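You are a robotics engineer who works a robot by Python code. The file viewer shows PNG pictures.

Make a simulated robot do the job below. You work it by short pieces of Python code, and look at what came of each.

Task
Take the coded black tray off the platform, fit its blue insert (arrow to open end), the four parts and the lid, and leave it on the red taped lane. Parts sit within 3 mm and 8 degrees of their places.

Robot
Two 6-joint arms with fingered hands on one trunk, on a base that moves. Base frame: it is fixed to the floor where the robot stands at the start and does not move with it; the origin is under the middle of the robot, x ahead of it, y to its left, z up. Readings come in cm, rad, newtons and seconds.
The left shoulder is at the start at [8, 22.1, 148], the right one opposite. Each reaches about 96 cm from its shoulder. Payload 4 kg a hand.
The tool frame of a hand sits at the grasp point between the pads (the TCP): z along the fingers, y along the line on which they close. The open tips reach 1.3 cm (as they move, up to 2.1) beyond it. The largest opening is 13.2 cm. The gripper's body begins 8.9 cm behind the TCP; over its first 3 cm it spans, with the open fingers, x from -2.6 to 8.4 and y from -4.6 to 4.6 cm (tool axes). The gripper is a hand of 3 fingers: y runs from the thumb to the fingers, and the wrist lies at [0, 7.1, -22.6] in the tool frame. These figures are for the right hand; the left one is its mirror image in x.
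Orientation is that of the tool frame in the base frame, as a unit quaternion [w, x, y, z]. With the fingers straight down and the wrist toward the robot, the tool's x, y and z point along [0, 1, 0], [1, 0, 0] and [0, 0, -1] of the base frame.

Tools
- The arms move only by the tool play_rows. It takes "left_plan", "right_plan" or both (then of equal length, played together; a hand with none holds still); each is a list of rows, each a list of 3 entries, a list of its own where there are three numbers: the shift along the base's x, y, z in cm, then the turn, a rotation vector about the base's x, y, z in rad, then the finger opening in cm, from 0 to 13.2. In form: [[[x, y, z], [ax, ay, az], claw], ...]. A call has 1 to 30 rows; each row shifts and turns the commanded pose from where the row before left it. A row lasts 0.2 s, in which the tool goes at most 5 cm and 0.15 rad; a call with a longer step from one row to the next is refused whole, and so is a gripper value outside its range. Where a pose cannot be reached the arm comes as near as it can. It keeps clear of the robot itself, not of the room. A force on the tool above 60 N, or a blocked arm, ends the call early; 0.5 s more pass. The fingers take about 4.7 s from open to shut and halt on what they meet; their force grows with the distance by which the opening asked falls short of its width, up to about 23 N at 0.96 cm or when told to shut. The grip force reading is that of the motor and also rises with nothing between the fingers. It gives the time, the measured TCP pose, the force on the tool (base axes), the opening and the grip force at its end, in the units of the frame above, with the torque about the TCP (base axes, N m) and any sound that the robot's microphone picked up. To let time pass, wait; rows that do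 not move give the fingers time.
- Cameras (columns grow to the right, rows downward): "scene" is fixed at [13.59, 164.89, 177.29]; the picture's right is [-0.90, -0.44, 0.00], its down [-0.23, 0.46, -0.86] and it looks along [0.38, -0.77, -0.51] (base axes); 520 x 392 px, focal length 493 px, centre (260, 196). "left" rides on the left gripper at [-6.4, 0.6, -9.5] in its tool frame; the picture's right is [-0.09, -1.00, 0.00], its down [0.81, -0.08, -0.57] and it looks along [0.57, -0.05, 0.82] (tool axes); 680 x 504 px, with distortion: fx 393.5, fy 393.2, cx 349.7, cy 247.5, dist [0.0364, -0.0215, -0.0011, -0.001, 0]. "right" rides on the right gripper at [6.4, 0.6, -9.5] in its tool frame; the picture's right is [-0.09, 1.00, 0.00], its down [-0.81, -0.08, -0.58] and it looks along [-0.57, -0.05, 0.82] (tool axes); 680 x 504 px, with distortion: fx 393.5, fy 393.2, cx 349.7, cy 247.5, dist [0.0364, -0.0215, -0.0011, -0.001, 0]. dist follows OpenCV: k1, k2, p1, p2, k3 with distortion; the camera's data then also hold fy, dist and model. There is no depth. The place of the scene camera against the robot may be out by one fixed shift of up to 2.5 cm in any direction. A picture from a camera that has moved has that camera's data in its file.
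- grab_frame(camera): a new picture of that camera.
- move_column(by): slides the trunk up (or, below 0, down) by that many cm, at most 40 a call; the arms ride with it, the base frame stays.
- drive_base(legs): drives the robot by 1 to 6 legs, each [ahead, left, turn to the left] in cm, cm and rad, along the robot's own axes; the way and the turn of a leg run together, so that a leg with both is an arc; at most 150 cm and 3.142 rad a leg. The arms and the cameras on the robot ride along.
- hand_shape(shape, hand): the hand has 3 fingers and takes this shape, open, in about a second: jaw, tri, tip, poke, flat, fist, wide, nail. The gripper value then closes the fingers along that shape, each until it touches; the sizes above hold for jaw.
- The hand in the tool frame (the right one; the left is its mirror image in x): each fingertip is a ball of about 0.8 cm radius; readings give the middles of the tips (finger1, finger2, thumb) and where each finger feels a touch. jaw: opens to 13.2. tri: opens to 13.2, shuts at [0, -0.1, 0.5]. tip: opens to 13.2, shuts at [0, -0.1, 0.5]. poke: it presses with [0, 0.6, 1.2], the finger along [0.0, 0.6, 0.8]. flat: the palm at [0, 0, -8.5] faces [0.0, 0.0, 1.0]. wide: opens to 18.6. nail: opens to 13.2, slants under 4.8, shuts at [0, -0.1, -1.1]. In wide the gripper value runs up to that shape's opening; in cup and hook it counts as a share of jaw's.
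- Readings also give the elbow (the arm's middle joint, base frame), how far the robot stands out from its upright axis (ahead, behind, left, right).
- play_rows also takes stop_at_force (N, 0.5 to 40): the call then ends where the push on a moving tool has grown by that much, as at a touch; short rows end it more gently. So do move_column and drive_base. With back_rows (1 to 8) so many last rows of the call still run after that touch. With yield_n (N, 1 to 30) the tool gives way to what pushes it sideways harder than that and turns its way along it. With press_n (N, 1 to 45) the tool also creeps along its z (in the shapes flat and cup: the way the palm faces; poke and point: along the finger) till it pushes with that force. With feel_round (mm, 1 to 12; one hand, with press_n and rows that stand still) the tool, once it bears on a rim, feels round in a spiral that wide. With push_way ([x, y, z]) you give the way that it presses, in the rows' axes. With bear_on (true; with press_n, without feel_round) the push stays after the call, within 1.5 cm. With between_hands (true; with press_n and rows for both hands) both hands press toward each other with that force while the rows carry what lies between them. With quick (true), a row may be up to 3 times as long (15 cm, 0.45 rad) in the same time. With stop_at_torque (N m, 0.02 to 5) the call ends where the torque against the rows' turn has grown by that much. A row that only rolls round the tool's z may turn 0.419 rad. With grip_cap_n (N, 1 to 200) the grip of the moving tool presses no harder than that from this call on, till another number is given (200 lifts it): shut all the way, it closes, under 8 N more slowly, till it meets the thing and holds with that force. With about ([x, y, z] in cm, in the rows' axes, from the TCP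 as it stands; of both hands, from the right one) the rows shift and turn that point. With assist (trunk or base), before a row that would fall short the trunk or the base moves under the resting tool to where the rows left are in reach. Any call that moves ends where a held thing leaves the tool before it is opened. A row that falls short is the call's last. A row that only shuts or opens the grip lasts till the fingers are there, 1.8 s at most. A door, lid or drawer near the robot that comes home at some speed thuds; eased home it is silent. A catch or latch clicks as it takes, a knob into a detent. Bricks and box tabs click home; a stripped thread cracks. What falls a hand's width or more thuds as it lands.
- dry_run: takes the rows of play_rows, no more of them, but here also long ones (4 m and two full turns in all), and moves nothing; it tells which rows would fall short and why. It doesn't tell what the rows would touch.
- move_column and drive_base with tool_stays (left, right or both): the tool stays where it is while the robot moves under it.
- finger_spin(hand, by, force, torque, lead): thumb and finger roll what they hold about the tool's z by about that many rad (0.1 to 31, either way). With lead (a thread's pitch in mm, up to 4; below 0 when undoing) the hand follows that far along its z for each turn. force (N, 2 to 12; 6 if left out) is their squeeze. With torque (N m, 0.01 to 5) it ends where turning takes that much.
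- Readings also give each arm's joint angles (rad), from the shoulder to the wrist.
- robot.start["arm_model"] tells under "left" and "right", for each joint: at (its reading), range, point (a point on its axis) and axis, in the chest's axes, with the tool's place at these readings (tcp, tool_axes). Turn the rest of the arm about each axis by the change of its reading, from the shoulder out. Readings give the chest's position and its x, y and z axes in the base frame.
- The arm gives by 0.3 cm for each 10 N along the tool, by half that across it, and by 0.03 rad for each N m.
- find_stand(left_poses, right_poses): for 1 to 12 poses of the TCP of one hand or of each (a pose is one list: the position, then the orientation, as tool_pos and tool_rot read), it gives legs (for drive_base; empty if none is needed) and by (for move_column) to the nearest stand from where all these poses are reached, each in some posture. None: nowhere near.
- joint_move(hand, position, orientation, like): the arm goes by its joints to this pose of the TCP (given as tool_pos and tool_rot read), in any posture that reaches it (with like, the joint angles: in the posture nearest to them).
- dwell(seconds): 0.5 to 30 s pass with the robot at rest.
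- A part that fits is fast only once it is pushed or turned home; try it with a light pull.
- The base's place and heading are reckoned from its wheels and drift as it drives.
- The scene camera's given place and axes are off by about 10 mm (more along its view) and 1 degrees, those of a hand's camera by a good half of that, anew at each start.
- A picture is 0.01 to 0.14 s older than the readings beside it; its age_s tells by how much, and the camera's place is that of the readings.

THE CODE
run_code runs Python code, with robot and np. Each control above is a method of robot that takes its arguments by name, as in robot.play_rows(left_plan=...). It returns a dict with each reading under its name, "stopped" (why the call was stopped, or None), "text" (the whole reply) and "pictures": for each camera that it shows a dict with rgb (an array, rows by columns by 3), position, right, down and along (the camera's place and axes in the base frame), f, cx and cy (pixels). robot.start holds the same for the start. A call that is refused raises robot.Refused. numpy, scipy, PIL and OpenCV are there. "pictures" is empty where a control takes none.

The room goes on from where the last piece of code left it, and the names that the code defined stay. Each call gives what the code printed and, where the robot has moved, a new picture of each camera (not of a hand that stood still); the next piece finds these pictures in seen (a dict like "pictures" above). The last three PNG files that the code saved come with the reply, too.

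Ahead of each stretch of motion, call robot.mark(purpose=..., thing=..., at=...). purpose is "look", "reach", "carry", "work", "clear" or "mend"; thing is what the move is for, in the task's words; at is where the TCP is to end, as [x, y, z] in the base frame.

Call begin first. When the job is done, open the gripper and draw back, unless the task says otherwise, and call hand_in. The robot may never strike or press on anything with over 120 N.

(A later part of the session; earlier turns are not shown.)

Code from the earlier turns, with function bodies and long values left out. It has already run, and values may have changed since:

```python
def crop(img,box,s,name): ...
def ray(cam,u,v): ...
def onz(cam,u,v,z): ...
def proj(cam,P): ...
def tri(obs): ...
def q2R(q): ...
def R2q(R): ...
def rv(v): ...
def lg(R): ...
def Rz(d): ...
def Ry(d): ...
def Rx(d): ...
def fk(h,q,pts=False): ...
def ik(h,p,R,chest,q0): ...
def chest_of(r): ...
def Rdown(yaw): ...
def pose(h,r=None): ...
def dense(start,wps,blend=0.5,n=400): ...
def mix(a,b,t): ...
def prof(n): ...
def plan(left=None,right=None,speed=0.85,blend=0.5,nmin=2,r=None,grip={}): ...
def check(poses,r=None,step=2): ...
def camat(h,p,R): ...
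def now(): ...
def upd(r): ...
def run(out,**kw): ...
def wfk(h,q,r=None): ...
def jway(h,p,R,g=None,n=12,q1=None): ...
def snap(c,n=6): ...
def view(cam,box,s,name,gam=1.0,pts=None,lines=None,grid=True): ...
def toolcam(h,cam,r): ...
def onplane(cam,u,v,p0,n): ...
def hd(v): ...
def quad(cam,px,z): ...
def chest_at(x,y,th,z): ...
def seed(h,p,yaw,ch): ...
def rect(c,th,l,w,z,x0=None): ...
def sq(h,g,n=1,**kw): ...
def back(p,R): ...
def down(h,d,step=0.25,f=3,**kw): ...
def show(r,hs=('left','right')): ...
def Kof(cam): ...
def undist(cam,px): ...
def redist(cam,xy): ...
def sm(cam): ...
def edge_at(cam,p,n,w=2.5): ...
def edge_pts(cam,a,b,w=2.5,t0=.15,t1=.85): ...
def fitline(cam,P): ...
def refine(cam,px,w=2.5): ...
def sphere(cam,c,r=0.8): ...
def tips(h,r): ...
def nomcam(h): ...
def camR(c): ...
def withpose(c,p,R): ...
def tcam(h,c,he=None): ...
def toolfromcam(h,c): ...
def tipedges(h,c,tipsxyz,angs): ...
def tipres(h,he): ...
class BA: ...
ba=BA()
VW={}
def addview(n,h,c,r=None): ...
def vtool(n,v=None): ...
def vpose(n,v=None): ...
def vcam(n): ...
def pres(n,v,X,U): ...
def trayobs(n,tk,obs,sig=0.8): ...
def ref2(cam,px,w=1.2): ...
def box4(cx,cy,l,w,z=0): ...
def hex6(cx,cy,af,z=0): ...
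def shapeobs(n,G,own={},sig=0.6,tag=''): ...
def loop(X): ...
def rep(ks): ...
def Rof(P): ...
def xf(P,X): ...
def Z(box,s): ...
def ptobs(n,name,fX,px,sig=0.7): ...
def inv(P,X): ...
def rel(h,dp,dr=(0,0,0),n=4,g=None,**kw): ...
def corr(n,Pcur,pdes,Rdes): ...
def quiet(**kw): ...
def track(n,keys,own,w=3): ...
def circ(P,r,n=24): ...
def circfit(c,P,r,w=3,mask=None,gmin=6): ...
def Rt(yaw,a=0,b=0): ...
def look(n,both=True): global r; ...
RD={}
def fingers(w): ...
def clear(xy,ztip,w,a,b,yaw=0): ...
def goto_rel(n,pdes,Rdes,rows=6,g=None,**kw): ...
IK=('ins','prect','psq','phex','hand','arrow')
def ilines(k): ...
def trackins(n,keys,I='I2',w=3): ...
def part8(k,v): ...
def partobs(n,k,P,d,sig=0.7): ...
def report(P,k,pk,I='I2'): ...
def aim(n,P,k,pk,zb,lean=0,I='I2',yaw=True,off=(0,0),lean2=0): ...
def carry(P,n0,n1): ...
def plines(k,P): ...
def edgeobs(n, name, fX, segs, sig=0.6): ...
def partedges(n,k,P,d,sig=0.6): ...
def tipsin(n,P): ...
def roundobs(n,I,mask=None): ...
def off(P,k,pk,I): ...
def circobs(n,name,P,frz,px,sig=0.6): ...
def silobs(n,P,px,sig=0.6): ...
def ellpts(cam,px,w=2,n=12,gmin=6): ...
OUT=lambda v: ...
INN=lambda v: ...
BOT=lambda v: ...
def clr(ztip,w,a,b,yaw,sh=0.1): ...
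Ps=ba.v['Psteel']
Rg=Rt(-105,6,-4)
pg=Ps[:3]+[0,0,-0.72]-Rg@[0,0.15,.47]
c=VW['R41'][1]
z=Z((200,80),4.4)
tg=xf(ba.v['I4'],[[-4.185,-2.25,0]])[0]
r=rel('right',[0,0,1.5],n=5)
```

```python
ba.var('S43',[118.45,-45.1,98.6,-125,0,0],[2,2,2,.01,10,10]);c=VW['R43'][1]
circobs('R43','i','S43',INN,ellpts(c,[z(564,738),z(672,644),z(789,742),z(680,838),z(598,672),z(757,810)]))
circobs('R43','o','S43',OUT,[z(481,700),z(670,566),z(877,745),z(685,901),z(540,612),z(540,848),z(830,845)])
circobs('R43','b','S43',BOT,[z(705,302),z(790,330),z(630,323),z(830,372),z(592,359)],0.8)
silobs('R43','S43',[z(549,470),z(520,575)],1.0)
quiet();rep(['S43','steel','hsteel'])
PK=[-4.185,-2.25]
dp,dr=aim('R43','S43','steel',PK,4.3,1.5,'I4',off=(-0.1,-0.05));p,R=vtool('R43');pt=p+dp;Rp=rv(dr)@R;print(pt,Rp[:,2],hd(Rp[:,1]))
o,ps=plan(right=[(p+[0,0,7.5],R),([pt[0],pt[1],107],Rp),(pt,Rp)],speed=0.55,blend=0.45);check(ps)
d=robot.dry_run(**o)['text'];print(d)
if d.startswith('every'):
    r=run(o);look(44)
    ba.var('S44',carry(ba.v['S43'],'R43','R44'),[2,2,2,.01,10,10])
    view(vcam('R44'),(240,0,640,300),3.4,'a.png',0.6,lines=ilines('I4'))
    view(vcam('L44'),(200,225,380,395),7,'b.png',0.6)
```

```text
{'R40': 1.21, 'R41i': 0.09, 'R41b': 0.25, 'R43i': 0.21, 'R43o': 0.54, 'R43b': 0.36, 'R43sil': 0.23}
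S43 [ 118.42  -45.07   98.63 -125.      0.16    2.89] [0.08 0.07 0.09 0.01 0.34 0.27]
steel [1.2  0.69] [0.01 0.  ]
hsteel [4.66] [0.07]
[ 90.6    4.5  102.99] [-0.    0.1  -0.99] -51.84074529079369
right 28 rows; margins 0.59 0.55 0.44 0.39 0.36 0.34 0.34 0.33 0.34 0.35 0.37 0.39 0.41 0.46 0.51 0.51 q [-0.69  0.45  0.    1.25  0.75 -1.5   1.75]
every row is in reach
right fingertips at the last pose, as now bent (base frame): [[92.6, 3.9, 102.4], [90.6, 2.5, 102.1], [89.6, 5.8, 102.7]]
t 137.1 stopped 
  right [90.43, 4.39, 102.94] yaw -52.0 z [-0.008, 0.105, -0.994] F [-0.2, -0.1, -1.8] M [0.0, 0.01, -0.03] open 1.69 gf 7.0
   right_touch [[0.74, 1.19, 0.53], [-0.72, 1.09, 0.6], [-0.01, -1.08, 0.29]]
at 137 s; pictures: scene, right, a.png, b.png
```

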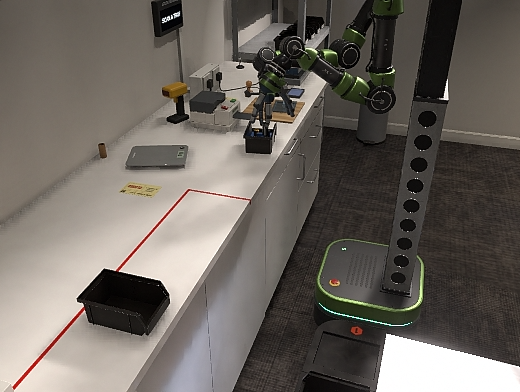

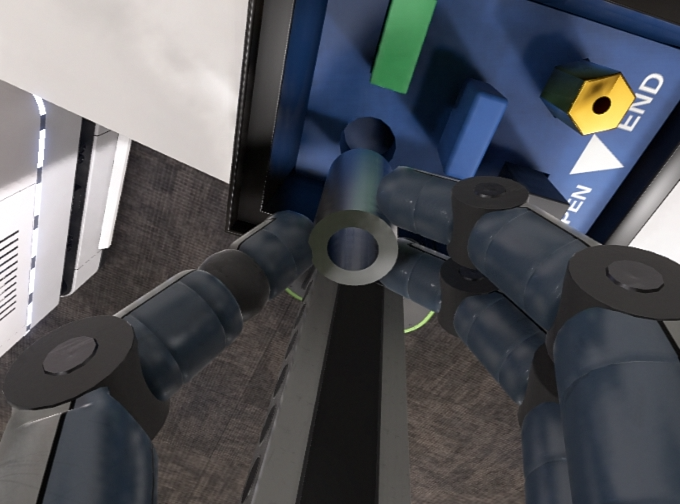

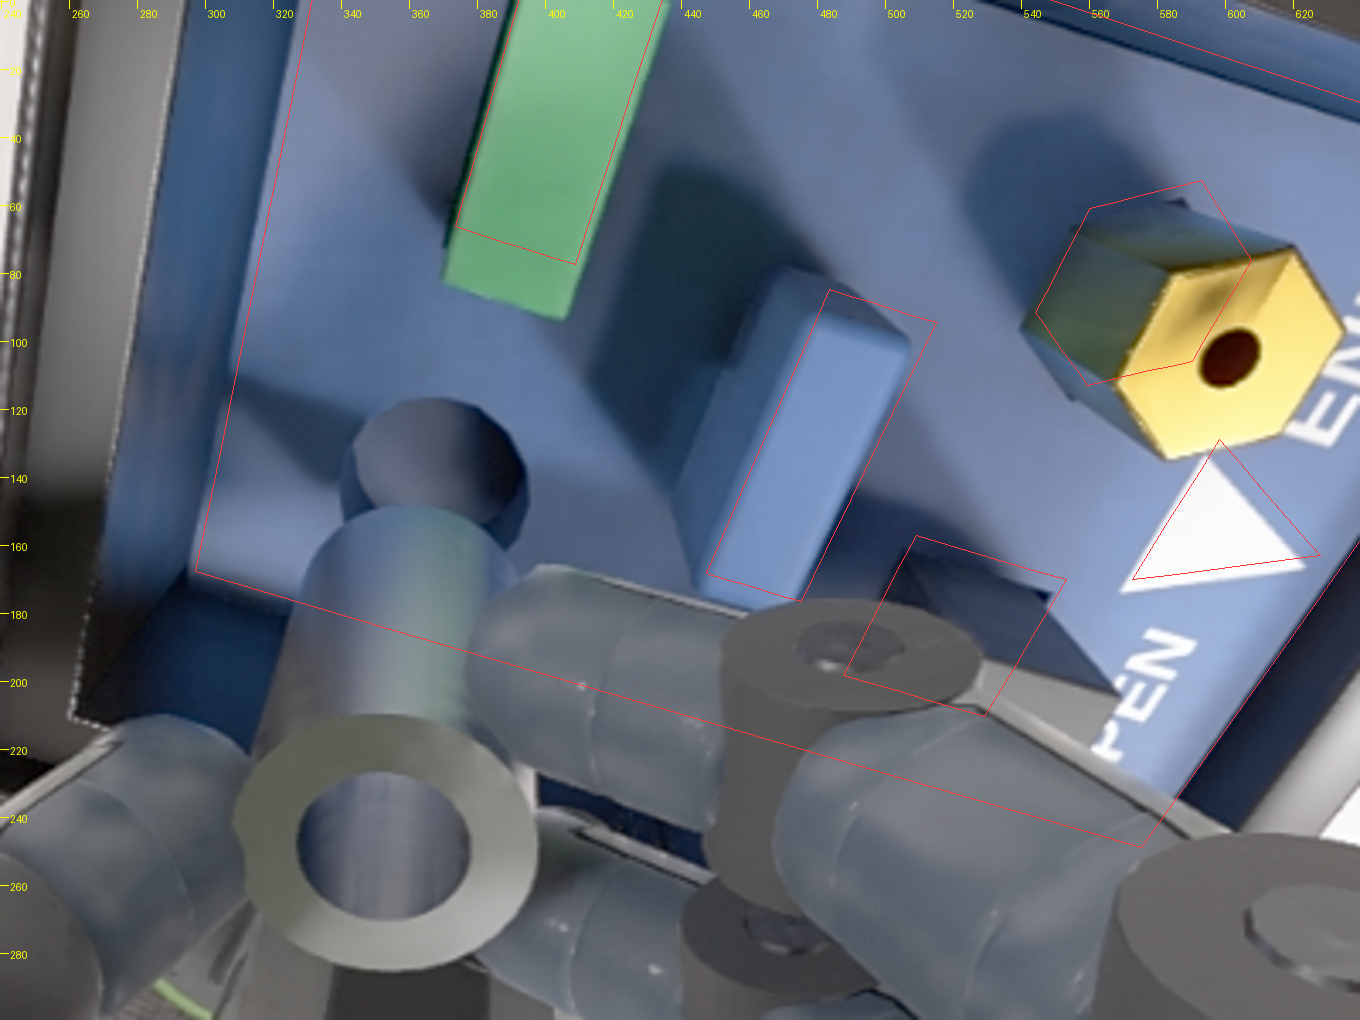

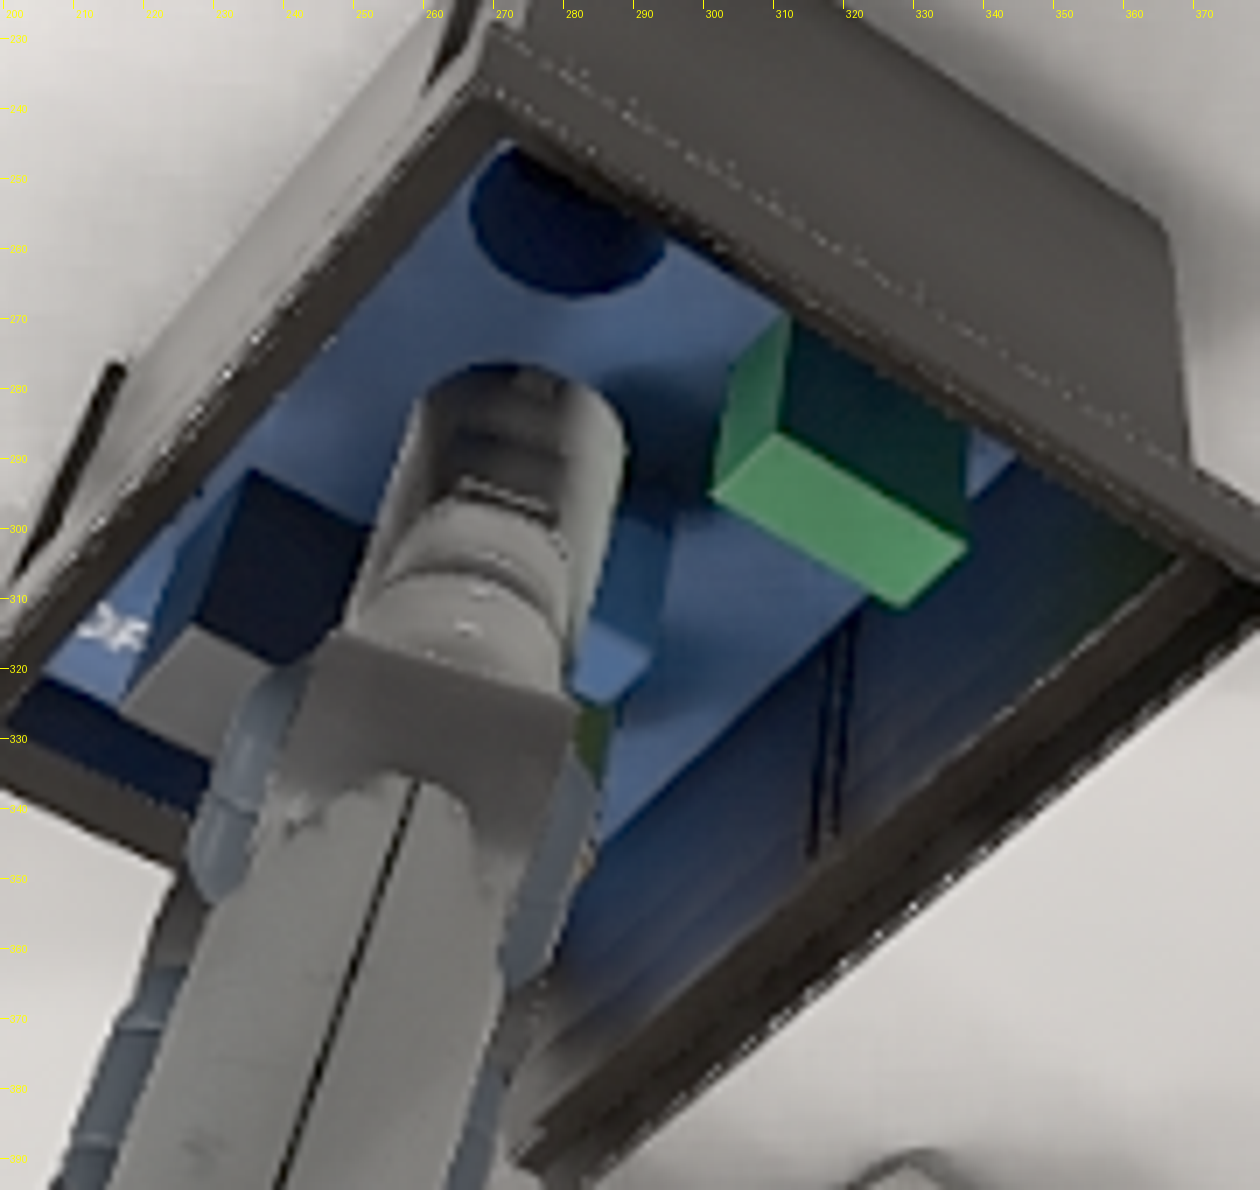

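```python
ba.var('I5',ba.v['I4'],[.3,.3,.03,1]);ba.var('Gs2',ba.v['Gs'],[.4,.4,.05,3]);ba.var('Bs2',ba.v['Bs'],[.4,.4,.05,3]);ba.var('tray3',ba.v['tray2'],[.3,.3,.02,1])
ba.var('Hs',[*xf(ba.v['I4'],[[*ba.v['phex'][:2],2.7]])[0],ba.v['I4'][3]],[1,1,1,10])
ow={k:'I5' for k in IK};ow.update(green='Gs2',black='Bs2',brass='Hs')
y=Z((240,0),3.4);z=Z((200,225),7);z5=Z((160,190),5.5)
def pocketobs(n,I,px,sig=0.6):
    U=np.c_[undist(VW[n][1],px),np.ones(len(px))]
    def f(v):
        p,R=vpose(n,v);Ro=Rof(v[I]);o=(p-v[I][:3])@Ro;D=U@R.T@Ro;t=-o[2]/D[:,2];X=o+D*t[:,None]
        return (np.linalg.norm(X[:,:2]-PK,axis=1)-1.268)*393/t/sig
    ba.terms.append((n+'pk',f))
c=VW['R44'][1];l=VW['L44'][1]
shapeobs('R44',{'arrow':[None,y(1307,567),y(1119,594)],'psq':[None,y(1052,594),None,None],'phex':[y(1185,199),None,None,y(1072,401),y(1022,327),y(1074,227)],'green':[None,None,y(565,321),y(441,281)],'brass':[y(1294,246),y(1348,329),y(1284,435),y(1166,462),y(1112,381),y(1170,271)]},ow,tag='j')
pocketobs('R44','I5',[y(440,397),y(375,414),y(341,478),y(502,424),y(529,485),y(520,530)])
trayobs('R44','tray3',[('ledgeB',-1,y(71,717)),('rimB',-1,(228,232))])
shapeobs('L44',{'green':ref2(l,[z(970,546),z(902,612),z(709,493),z(777,431)]),'psq':[None,None,None,z(252,467)],'black':[None,None,z(118,711),z(193,626)]},ow,tag='j')
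pocketobs('L44','I5',[z(469,205),z(500,266),z(573,296),z(640,277),z(482,168)])
trayobs('L44','tray3',[('ledgeB',1,z(1186,553)),('rimB',-1,z(477,82))])
l=VW['L40'][1]
shapeobs('L40',{'green':ref2(l,[z5(987,616),z5(934,667),z5(784,576),z5(837,526)]),'black':ref2(l,[z5(484,732),z5(424,796),z5(319,744),z5(381,678)]),'arrow':[z5(547,757),z5(446,797),None],'ins':[None,z5(643,905),None,None]},ow,tag='j')
ptobs('L40','hole',lambda v:[v['Hs'][:3]],[z5(634,852)],0.5)
trayobs('L40','tray3',[('rimF',-1,z5(71,870)),('rimF',1,z5(665,1139)),('rimB',-1,z5(603,250)),('rimB',1,z5(1250,653)),('ledgeB',1,z5(1159,625)),('ledgeB',-1,z5(624,294)),('bot',-1,z5(678,55)),('bot',1,z5(1143,360))])
circobs('R44','i','S44',INN,ellpts(c,[y(296,843),y(382,771),y(471,848),y(385,920),y(322,792),y(446,898)]))
circobs('R44','o','S44',OUT,[y(233,820),y(380,713),y(538,850),y(390,971),y(280,745),y(280,930),y(500,928)])
circobs('R44','b','S44',BOT,[y(410,505),y(345,521),y(480,527),y(510,560),y(314,553)],0.8)
silobs('R44','S44',[y(277,660),y(258,725)],1.0)
circobs('L44','b','S44',BOT,[z(505,362),z(450,374),z(580,382),z(620,420)],0.6)
silobs('L44','S44',[z(395,455),z(352,600),z(619,500),z(580,640)],0.6)
quiet();rep(['I5','tray3','S44','steel','hsteel']);report('S44','steel',PK,'I5')
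print('insert in tray',inv(ba.v['tray3'],ba.v['I5'][:3]),ba.v['I5'][3]-ba.v['tray3'][3],[inv(ba.v['I5'],ba.v[k][:3]) for k in ('Gs2','Bs2','Hs')])
dp,dr=aim('R44','S44','steel',PK,0.55,2.0,'I5');print(dp,np.degrees(dr))
```

```text
{'L40tray3': 0.48, 'R44i': 0.3, 'R44o': 0.53, 'R44b': 0.34, 'R44sil': 0.39, 'L44b': 0.38, 'L44sil': 0.84}
I5 [ 94.09   1.3   94.34 -71.51] [0.05 0.05 0.03 0.15]
tray3 [ 91.45   9.46  91.57 -71.47] [0.05 0.05 0.02 0.2 ]
S44 [ 90.66   4.43 103.21 -71.82   0.55   1.9 ] [0.05 0.05 0.04 0.01 0.31 0.27]
steel [1.2  0.69] [0.01 0.  ]
hsteel [4.62] [0.05]
bottom off [-0.02  0.03  4.25] top off [ 0.13 -0.02  8.87] yaw off -0.3
insert in tray [ 8.58 -0.09  2.77] -0.047790664239968805 [array([-4.13,  2.2 ,  2.45]), array([ 3.  , -2.3 ,  2.95]), array([3.  , 2.24, 2.77])]
[ 0.02 -0.03 -3.7 ] [-0.08  0.55  0.32]
at 137 s; pictures: none, as the robot has not moved
```

```python
r=rel('right',dp,dr,7);look(45)
ba.var('S45',carry(ba.v['S44'],'R44','R45'),[2,2,2,.01,10,10])
view(vcam('R45'),(280,0,680,300),3.4,'a.png',0.55)
view(vcam('L45'),(200,225,380,395),7,'b.png',0.55)
```

```text
t 138.9 stopped 
  right [90.57, 4.33, 99.33] yaw -51.5 z [-0.009, 0.105, -0.994] F [-0.2, 0.6, -1.1] M [0.03, -0.05, 0.02] open 1.69 gf 7.4
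   right_touch [[0.68, 1.22, 0.52], [-0.68, 1.11, 0.58], [-0.01, -0.96, 0.29]]
at 139 s; pictures: scene, right, a.png, b.png
```

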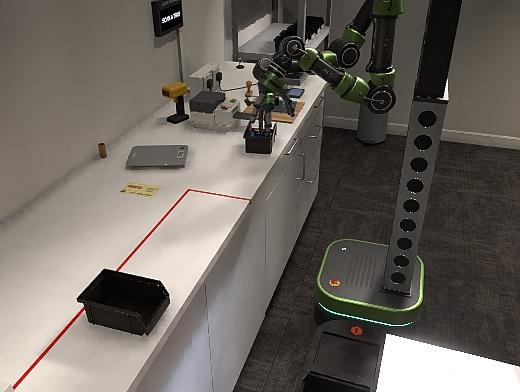

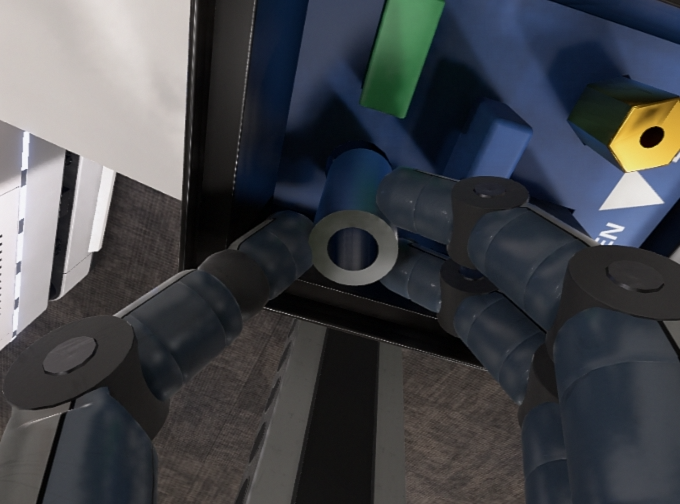

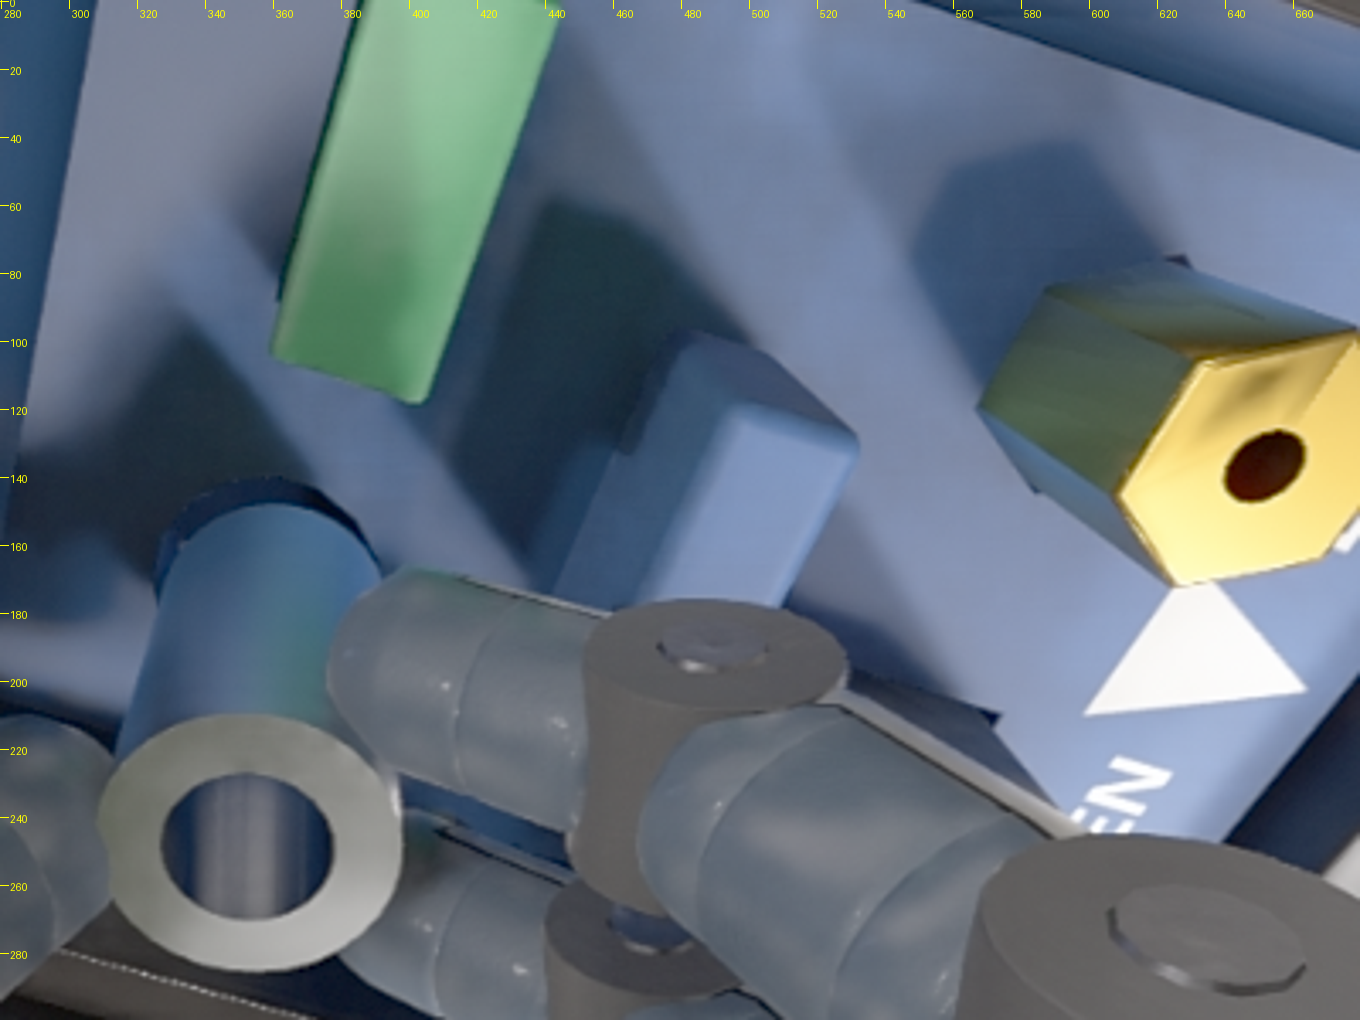

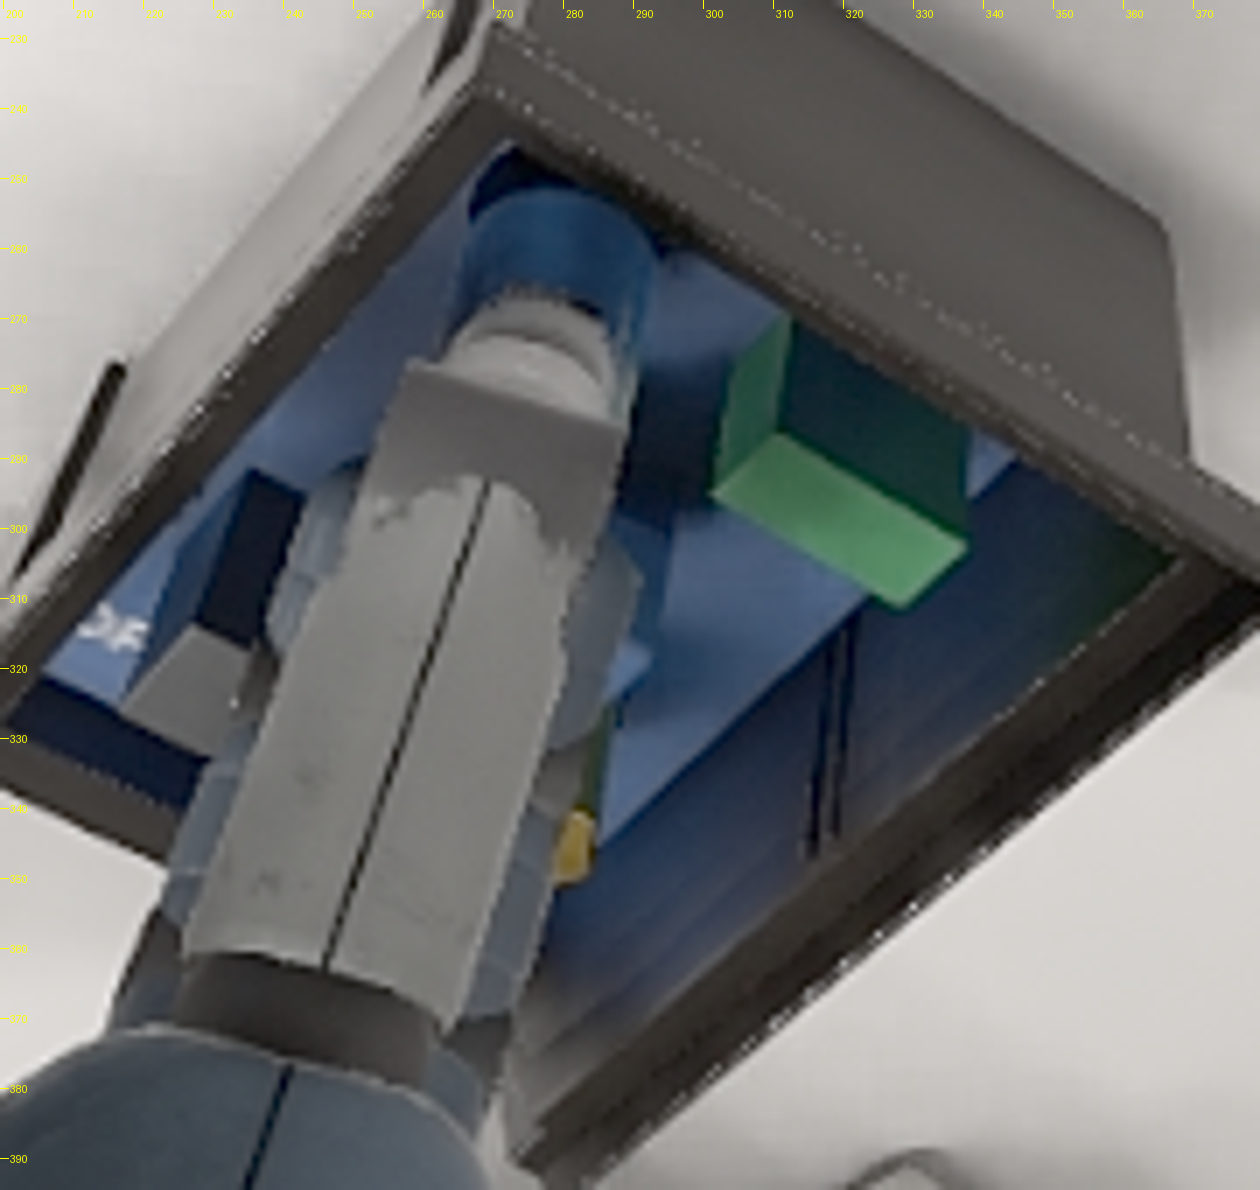

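```python
y=Z((280,0),3.4);c=VW['R45'][1];l=VW['L45'][1]
shapeobs('R45',{'arrow':[None,y(1309,691),y(1082,716)],'psq':[None,y(1003,713),None,None],'phex':[y(1185,253),None,None,y(1035,493),y(976,407),y(1046,286)],'green':[None,None,y(427,407),y(269,355)],'prect':[None,None,None,y(275,299)]},ow,tag='j')
ptobs('R45','hole',lambda v:[v['Hs'][:3]],[y(1265,465)],0.7)
pocketobs('R45','I5',[y(275,476),y(215,485),y(154,575),y(320,491),y(357,525)],0.8)
shapeobs('L45',{'green':ref2(l,[z(970,546),z(902,612),z(709,493),z(777,431)]),'psq':[None,None,None,z(252,467)],'black':[None,None,z(118,711),z(193,626)]},ow,tag='j')
pocketobs('L45','I5',[z(469,205),z(482,168)])
circobs('R45','i','S45',INN,ellpts(c,[y(160,843),y(247,771),y(335,848),y(249,921),y(186,792),y(310,898)]))
circobs('R45','o','S45',OUT,[y(97,820),y(245,714),y(403,850),y(254,972),y(144,745),y(144,931),y(365,928)])
circobs('R45','b','S45',BOT,[y(275,503),y(209,520),y(344,524),y(375,560),y(178,553)],0.8)
silobs('R45','S45',[y(141,660),y(122,725)],1.0)
circobs('L45','b','S45',BOT,[z(548,187),z(495,201),z(620,203),z(653,240)],0.7)
silobs('L45','S45',[z(456,260),z(647,330)],0.9)
quiet();rep(['S45']);report('S45','steel',PK,'I5')
```

```text
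{'L45pk': 0.34, 'R45i': 0.35, 'R45o': 0.58, 'R45b': 0.34, 'R45sil': 0.39, 'L45b': 0.46, 'L45sil': 0.44}
S45 [ 90.73   4.31  99.72 -71.28   0.74   1.8 ] [0.05 0.04 0.05 0.01 0.3  0.26]
bottom off [0.12 0.08 0.75] top off [0.27 0.02 5.38] yaw off 0.2
at 139 s; pictures: none, as the robot has not moved
```

```python
e=off('S45','steel',PK,'I5')
r=rel('right',Rof(ba.v['I5'])@np.array([-e[0]*.85,-e[1]*.85,-0.52]),n=3);look(46)
view(vcam('R46'),(290,90,440,300),5.5,'a.png',0.5)
view(vcam('L46'),(240,230,340,320),11,'b.png',0.5)
```

```text
t 139.8 stopped 
  right [90.29, 4.55, 98.84] yaw -51.5 z [-0.011, 0.104, -0.995] F [-0.6, -0.3, -1.0] M [0.02, 0.04, 0.02] open 1.69 gf 7.7
   right_touch [[0.75, 1.25, 0.56], [-0.74, 1.08, 0.59], [0.0, -0.97, 0.29]]
at 140 s; pictures: scene, right, a.png, b.png
```

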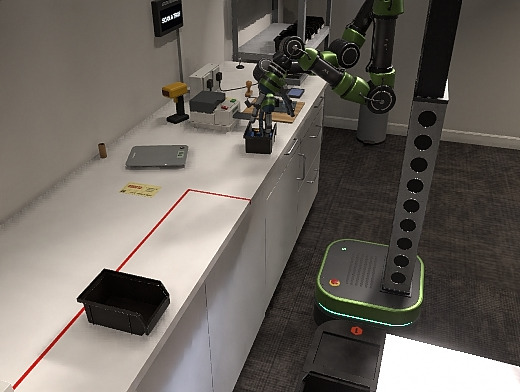

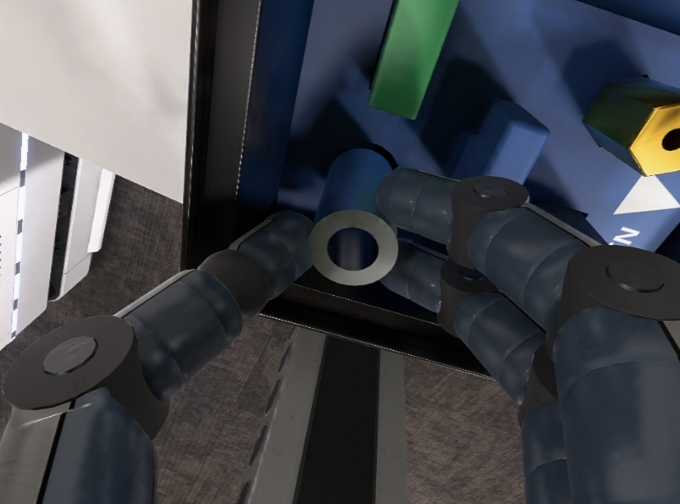

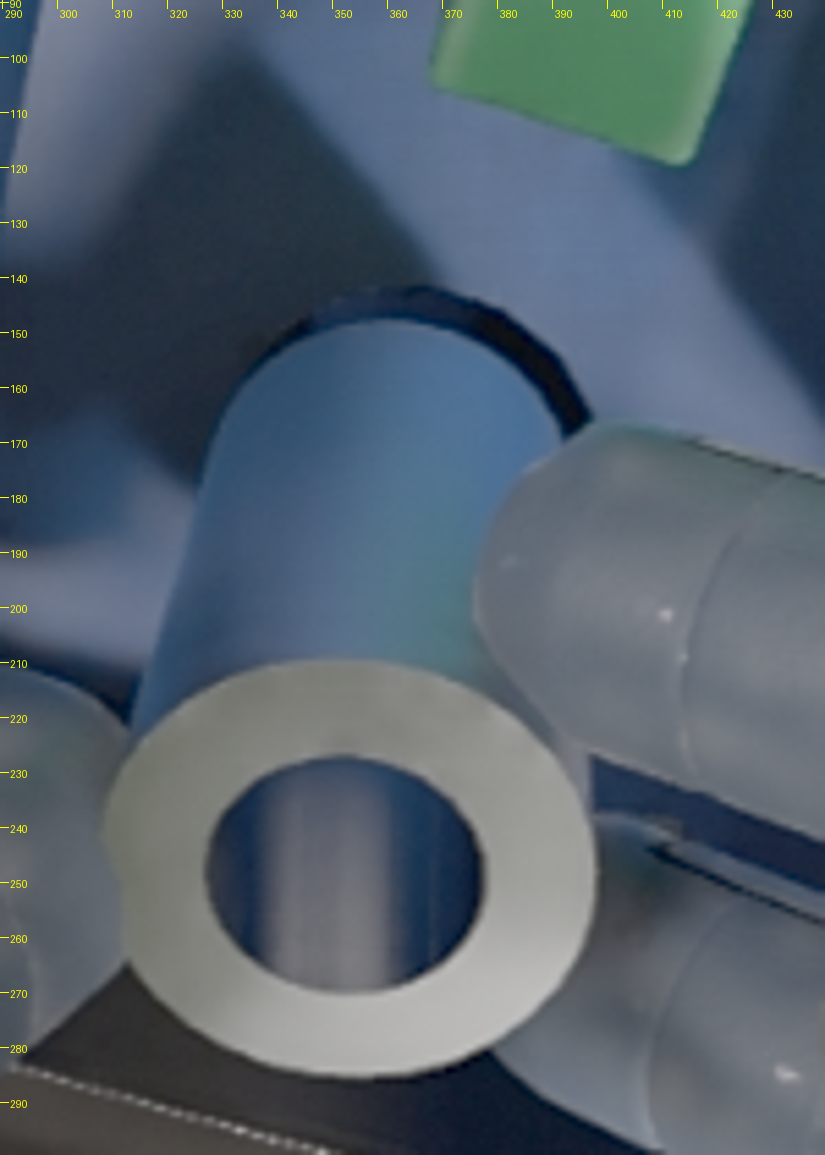

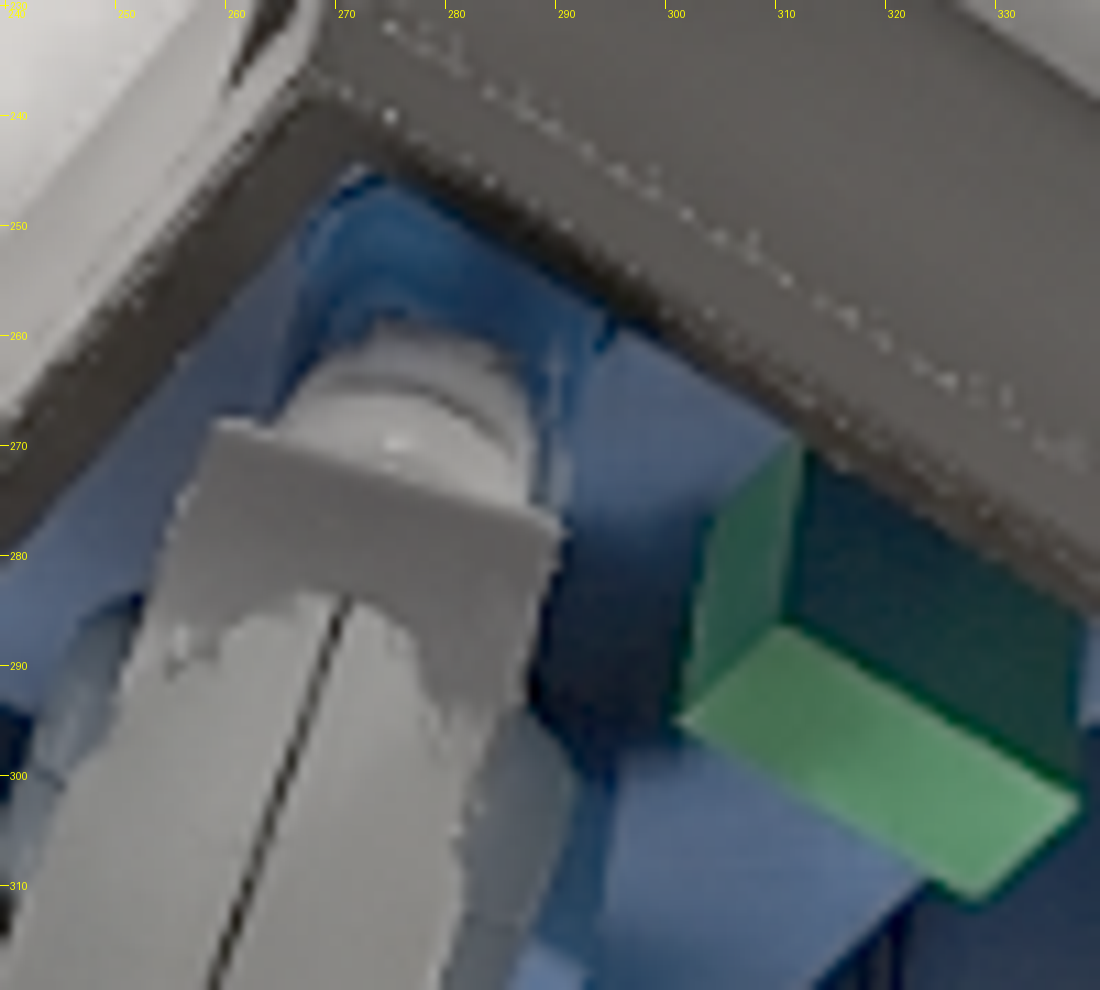

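```python
y=Z((290,90),5.5);z=Z((240,230),11);c=VW['R46'][1];l=VW['L46'][1]
ba.var('S46',carry(ba.v['S45'],'R45','R46'),[2,2,2,.01,10,10])
shapeobs('R46',{'green':[None,None,y(691,171),y(427,86)],'arrow':[None,None,(612,214)]},ow,tag='j')
pocketobs('R46','I5',[y(420,284),y(355,291),y(495,306),y(557,354),y(592,418),y(300,321)],0.6)
shapeobs('L46',track('L46',['green'],ow),ow,tag='j')
circobs('R46','i','S46',INN,ellpts(c,[y(205,870),y(342,754),y(486,878),y(349,995),y(245,788),y(448,958)]))
circobs('R46','o','S46',OUT,[y(102,835),y(340,658),y(599,880),y(360,1080),y(178,710),y(178,1012),y(537,1008)])
circobs('R46','b','S46',BOT,[y(390,319),y(283,346),y(500,355),y(552,412),y(232,402)],0.6)
silobs('R46','S46',[y(172,580),y(141,690)],1.0)
circobs('L46','b','S46',BOT,[z(385,188),z(330,218)],0.8);silobs('L46','S46',[z(591,350),z(566,480)],0.9)
def inhand(P0,n0,P1,n1):
    def f(v):
        o=[]
        for P,n in ((P0,n0),(P1,n1)):
            p,R=vtool(n,v);o.append((xf(v[P],[[0,0,0],[0,0,-4.6]])-p)@R)
        return (o[0]-o[1])/0.025
    ba.terms.append((P1+'hand',f))
inhand('S45','R45','S46','R46')
quiet();rep(['S46']);report('S46','steel',PK,'I5')
for n in (44,45,46): print(n,vtool('R%d'%n)[0],RD[n]['right_joint angles'])
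```

```text
{'R46i': 0.32, 'R46o': 0.78, 'R46b': 0.39, 'R46sil': 0.2, 'L46b': 0.62, 'L46sil': 0.54, 'S46hand': 0.19}
S46 [ 90.53   4.48  99.25 -71.25   0.47   1.75] [0.04 0.04 0.05 0.01 0.26 0.21]
bottom off [-0.1  -0.07  0.29] top off [ 0.04 -0.11  4.92] yaw off 0.2
44 [ 90.48   4.47 102.85] [-0.689, 0.435, 0.0, 1.281, 0.761, -1.501, 1.761]
45 [90.56  4.35 99.36] [-0.686, 0.44, 0.0, 1.173, 0.77, -1.436, 1.681]
46 [90.35  4.52 98.87] [-0.691, 0.442, 0.0, 1.155, 0.77, -1.422, 1.676]
at 140 s; pictures: none, as the robot has not moved
```

```python
e=off('S46','steel',PK,'I5')
r=rel('right',Rof(ba.v['I5'])@np.array([-e[0]*.35,-e[1]*.35,-0.15]),n=2);look(47)
view(vcam('R47'),(290,90,440,300),5.5,'a.png',0.5)
view(vcam('L47'),(240,230,340,320),11,'b.png',0.5)
```

```text
t 140.5 stopped 
  right [90.35, 4.4, 98.68] yaw -51.5 z [-0.009, 0.105, -0.994] F [0.0, -0.6, -1.2] M [0.01, -0.01, 0.0] open 1.69 gf 7.1
   right_touch [[0.63, 1.19, 0.54], [-0.74, 1.1, 0.54], [-0.05, -0.98, 0.3]]
at 140 s; pictures: scene, a.png, b.png
```

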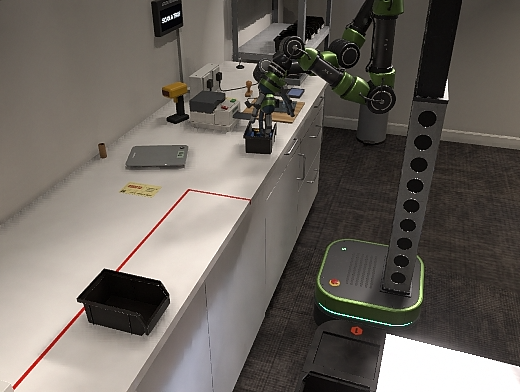

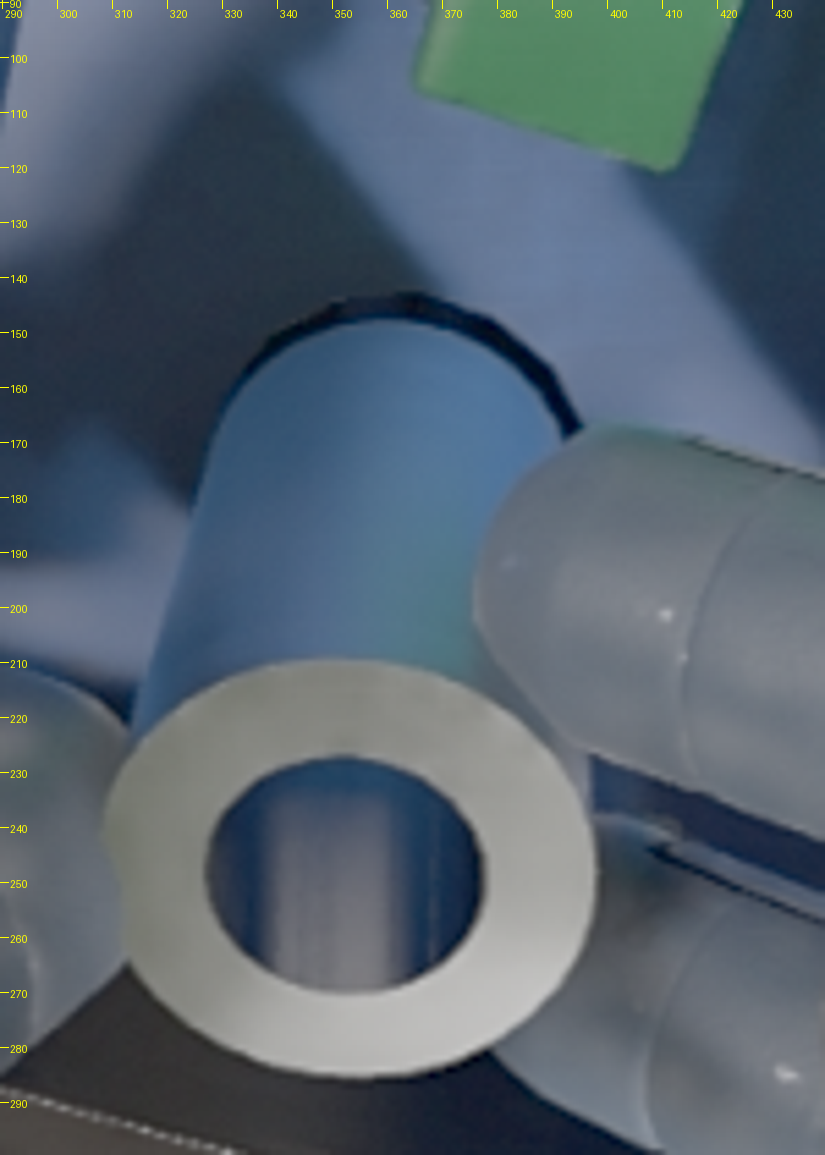

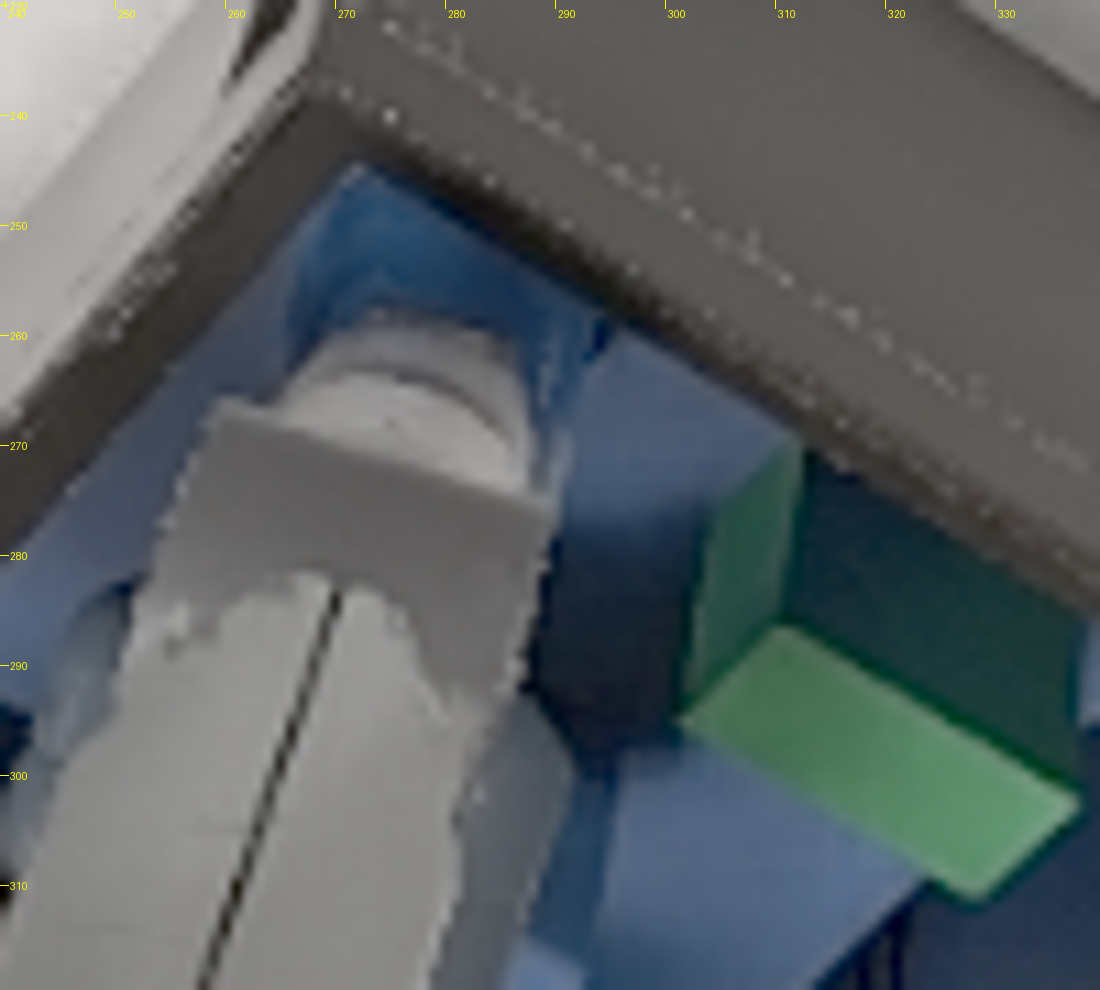

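```python
sh=Rof(ba.v['I5'])@np.array([0,0.035,0])
r=run({'right_plan':[[(sh+[0,0,-0.08]).tolist(),[0,0,0],0]]+[[[0,0,-0.18],[0,0,0],0]]*6},stop_at_force=2.2);look(48)
view(vcam('R48'),(160,40,620,340),3,'a.png',0.5)
view(vcam('L48'),(200,225,380,395),7,'b.png',0.55)
```

```text
t 142.3 stopped 
  right [90.59, 4.49, 97.37] yaw -51.5 z [-0.011, 0.104, -0.995] F [0.0, 0.3, -0.9] M [0.02, 0.0, 0.01] open 1.69 gf 7.5
   right_touch [[0.75, 1.23, 0.45], [-0.63, 1.13, 0.62], [-0.01, -0.93, 0.29]]
at 142 s; pictures: scene, right, a.png, b.png
```

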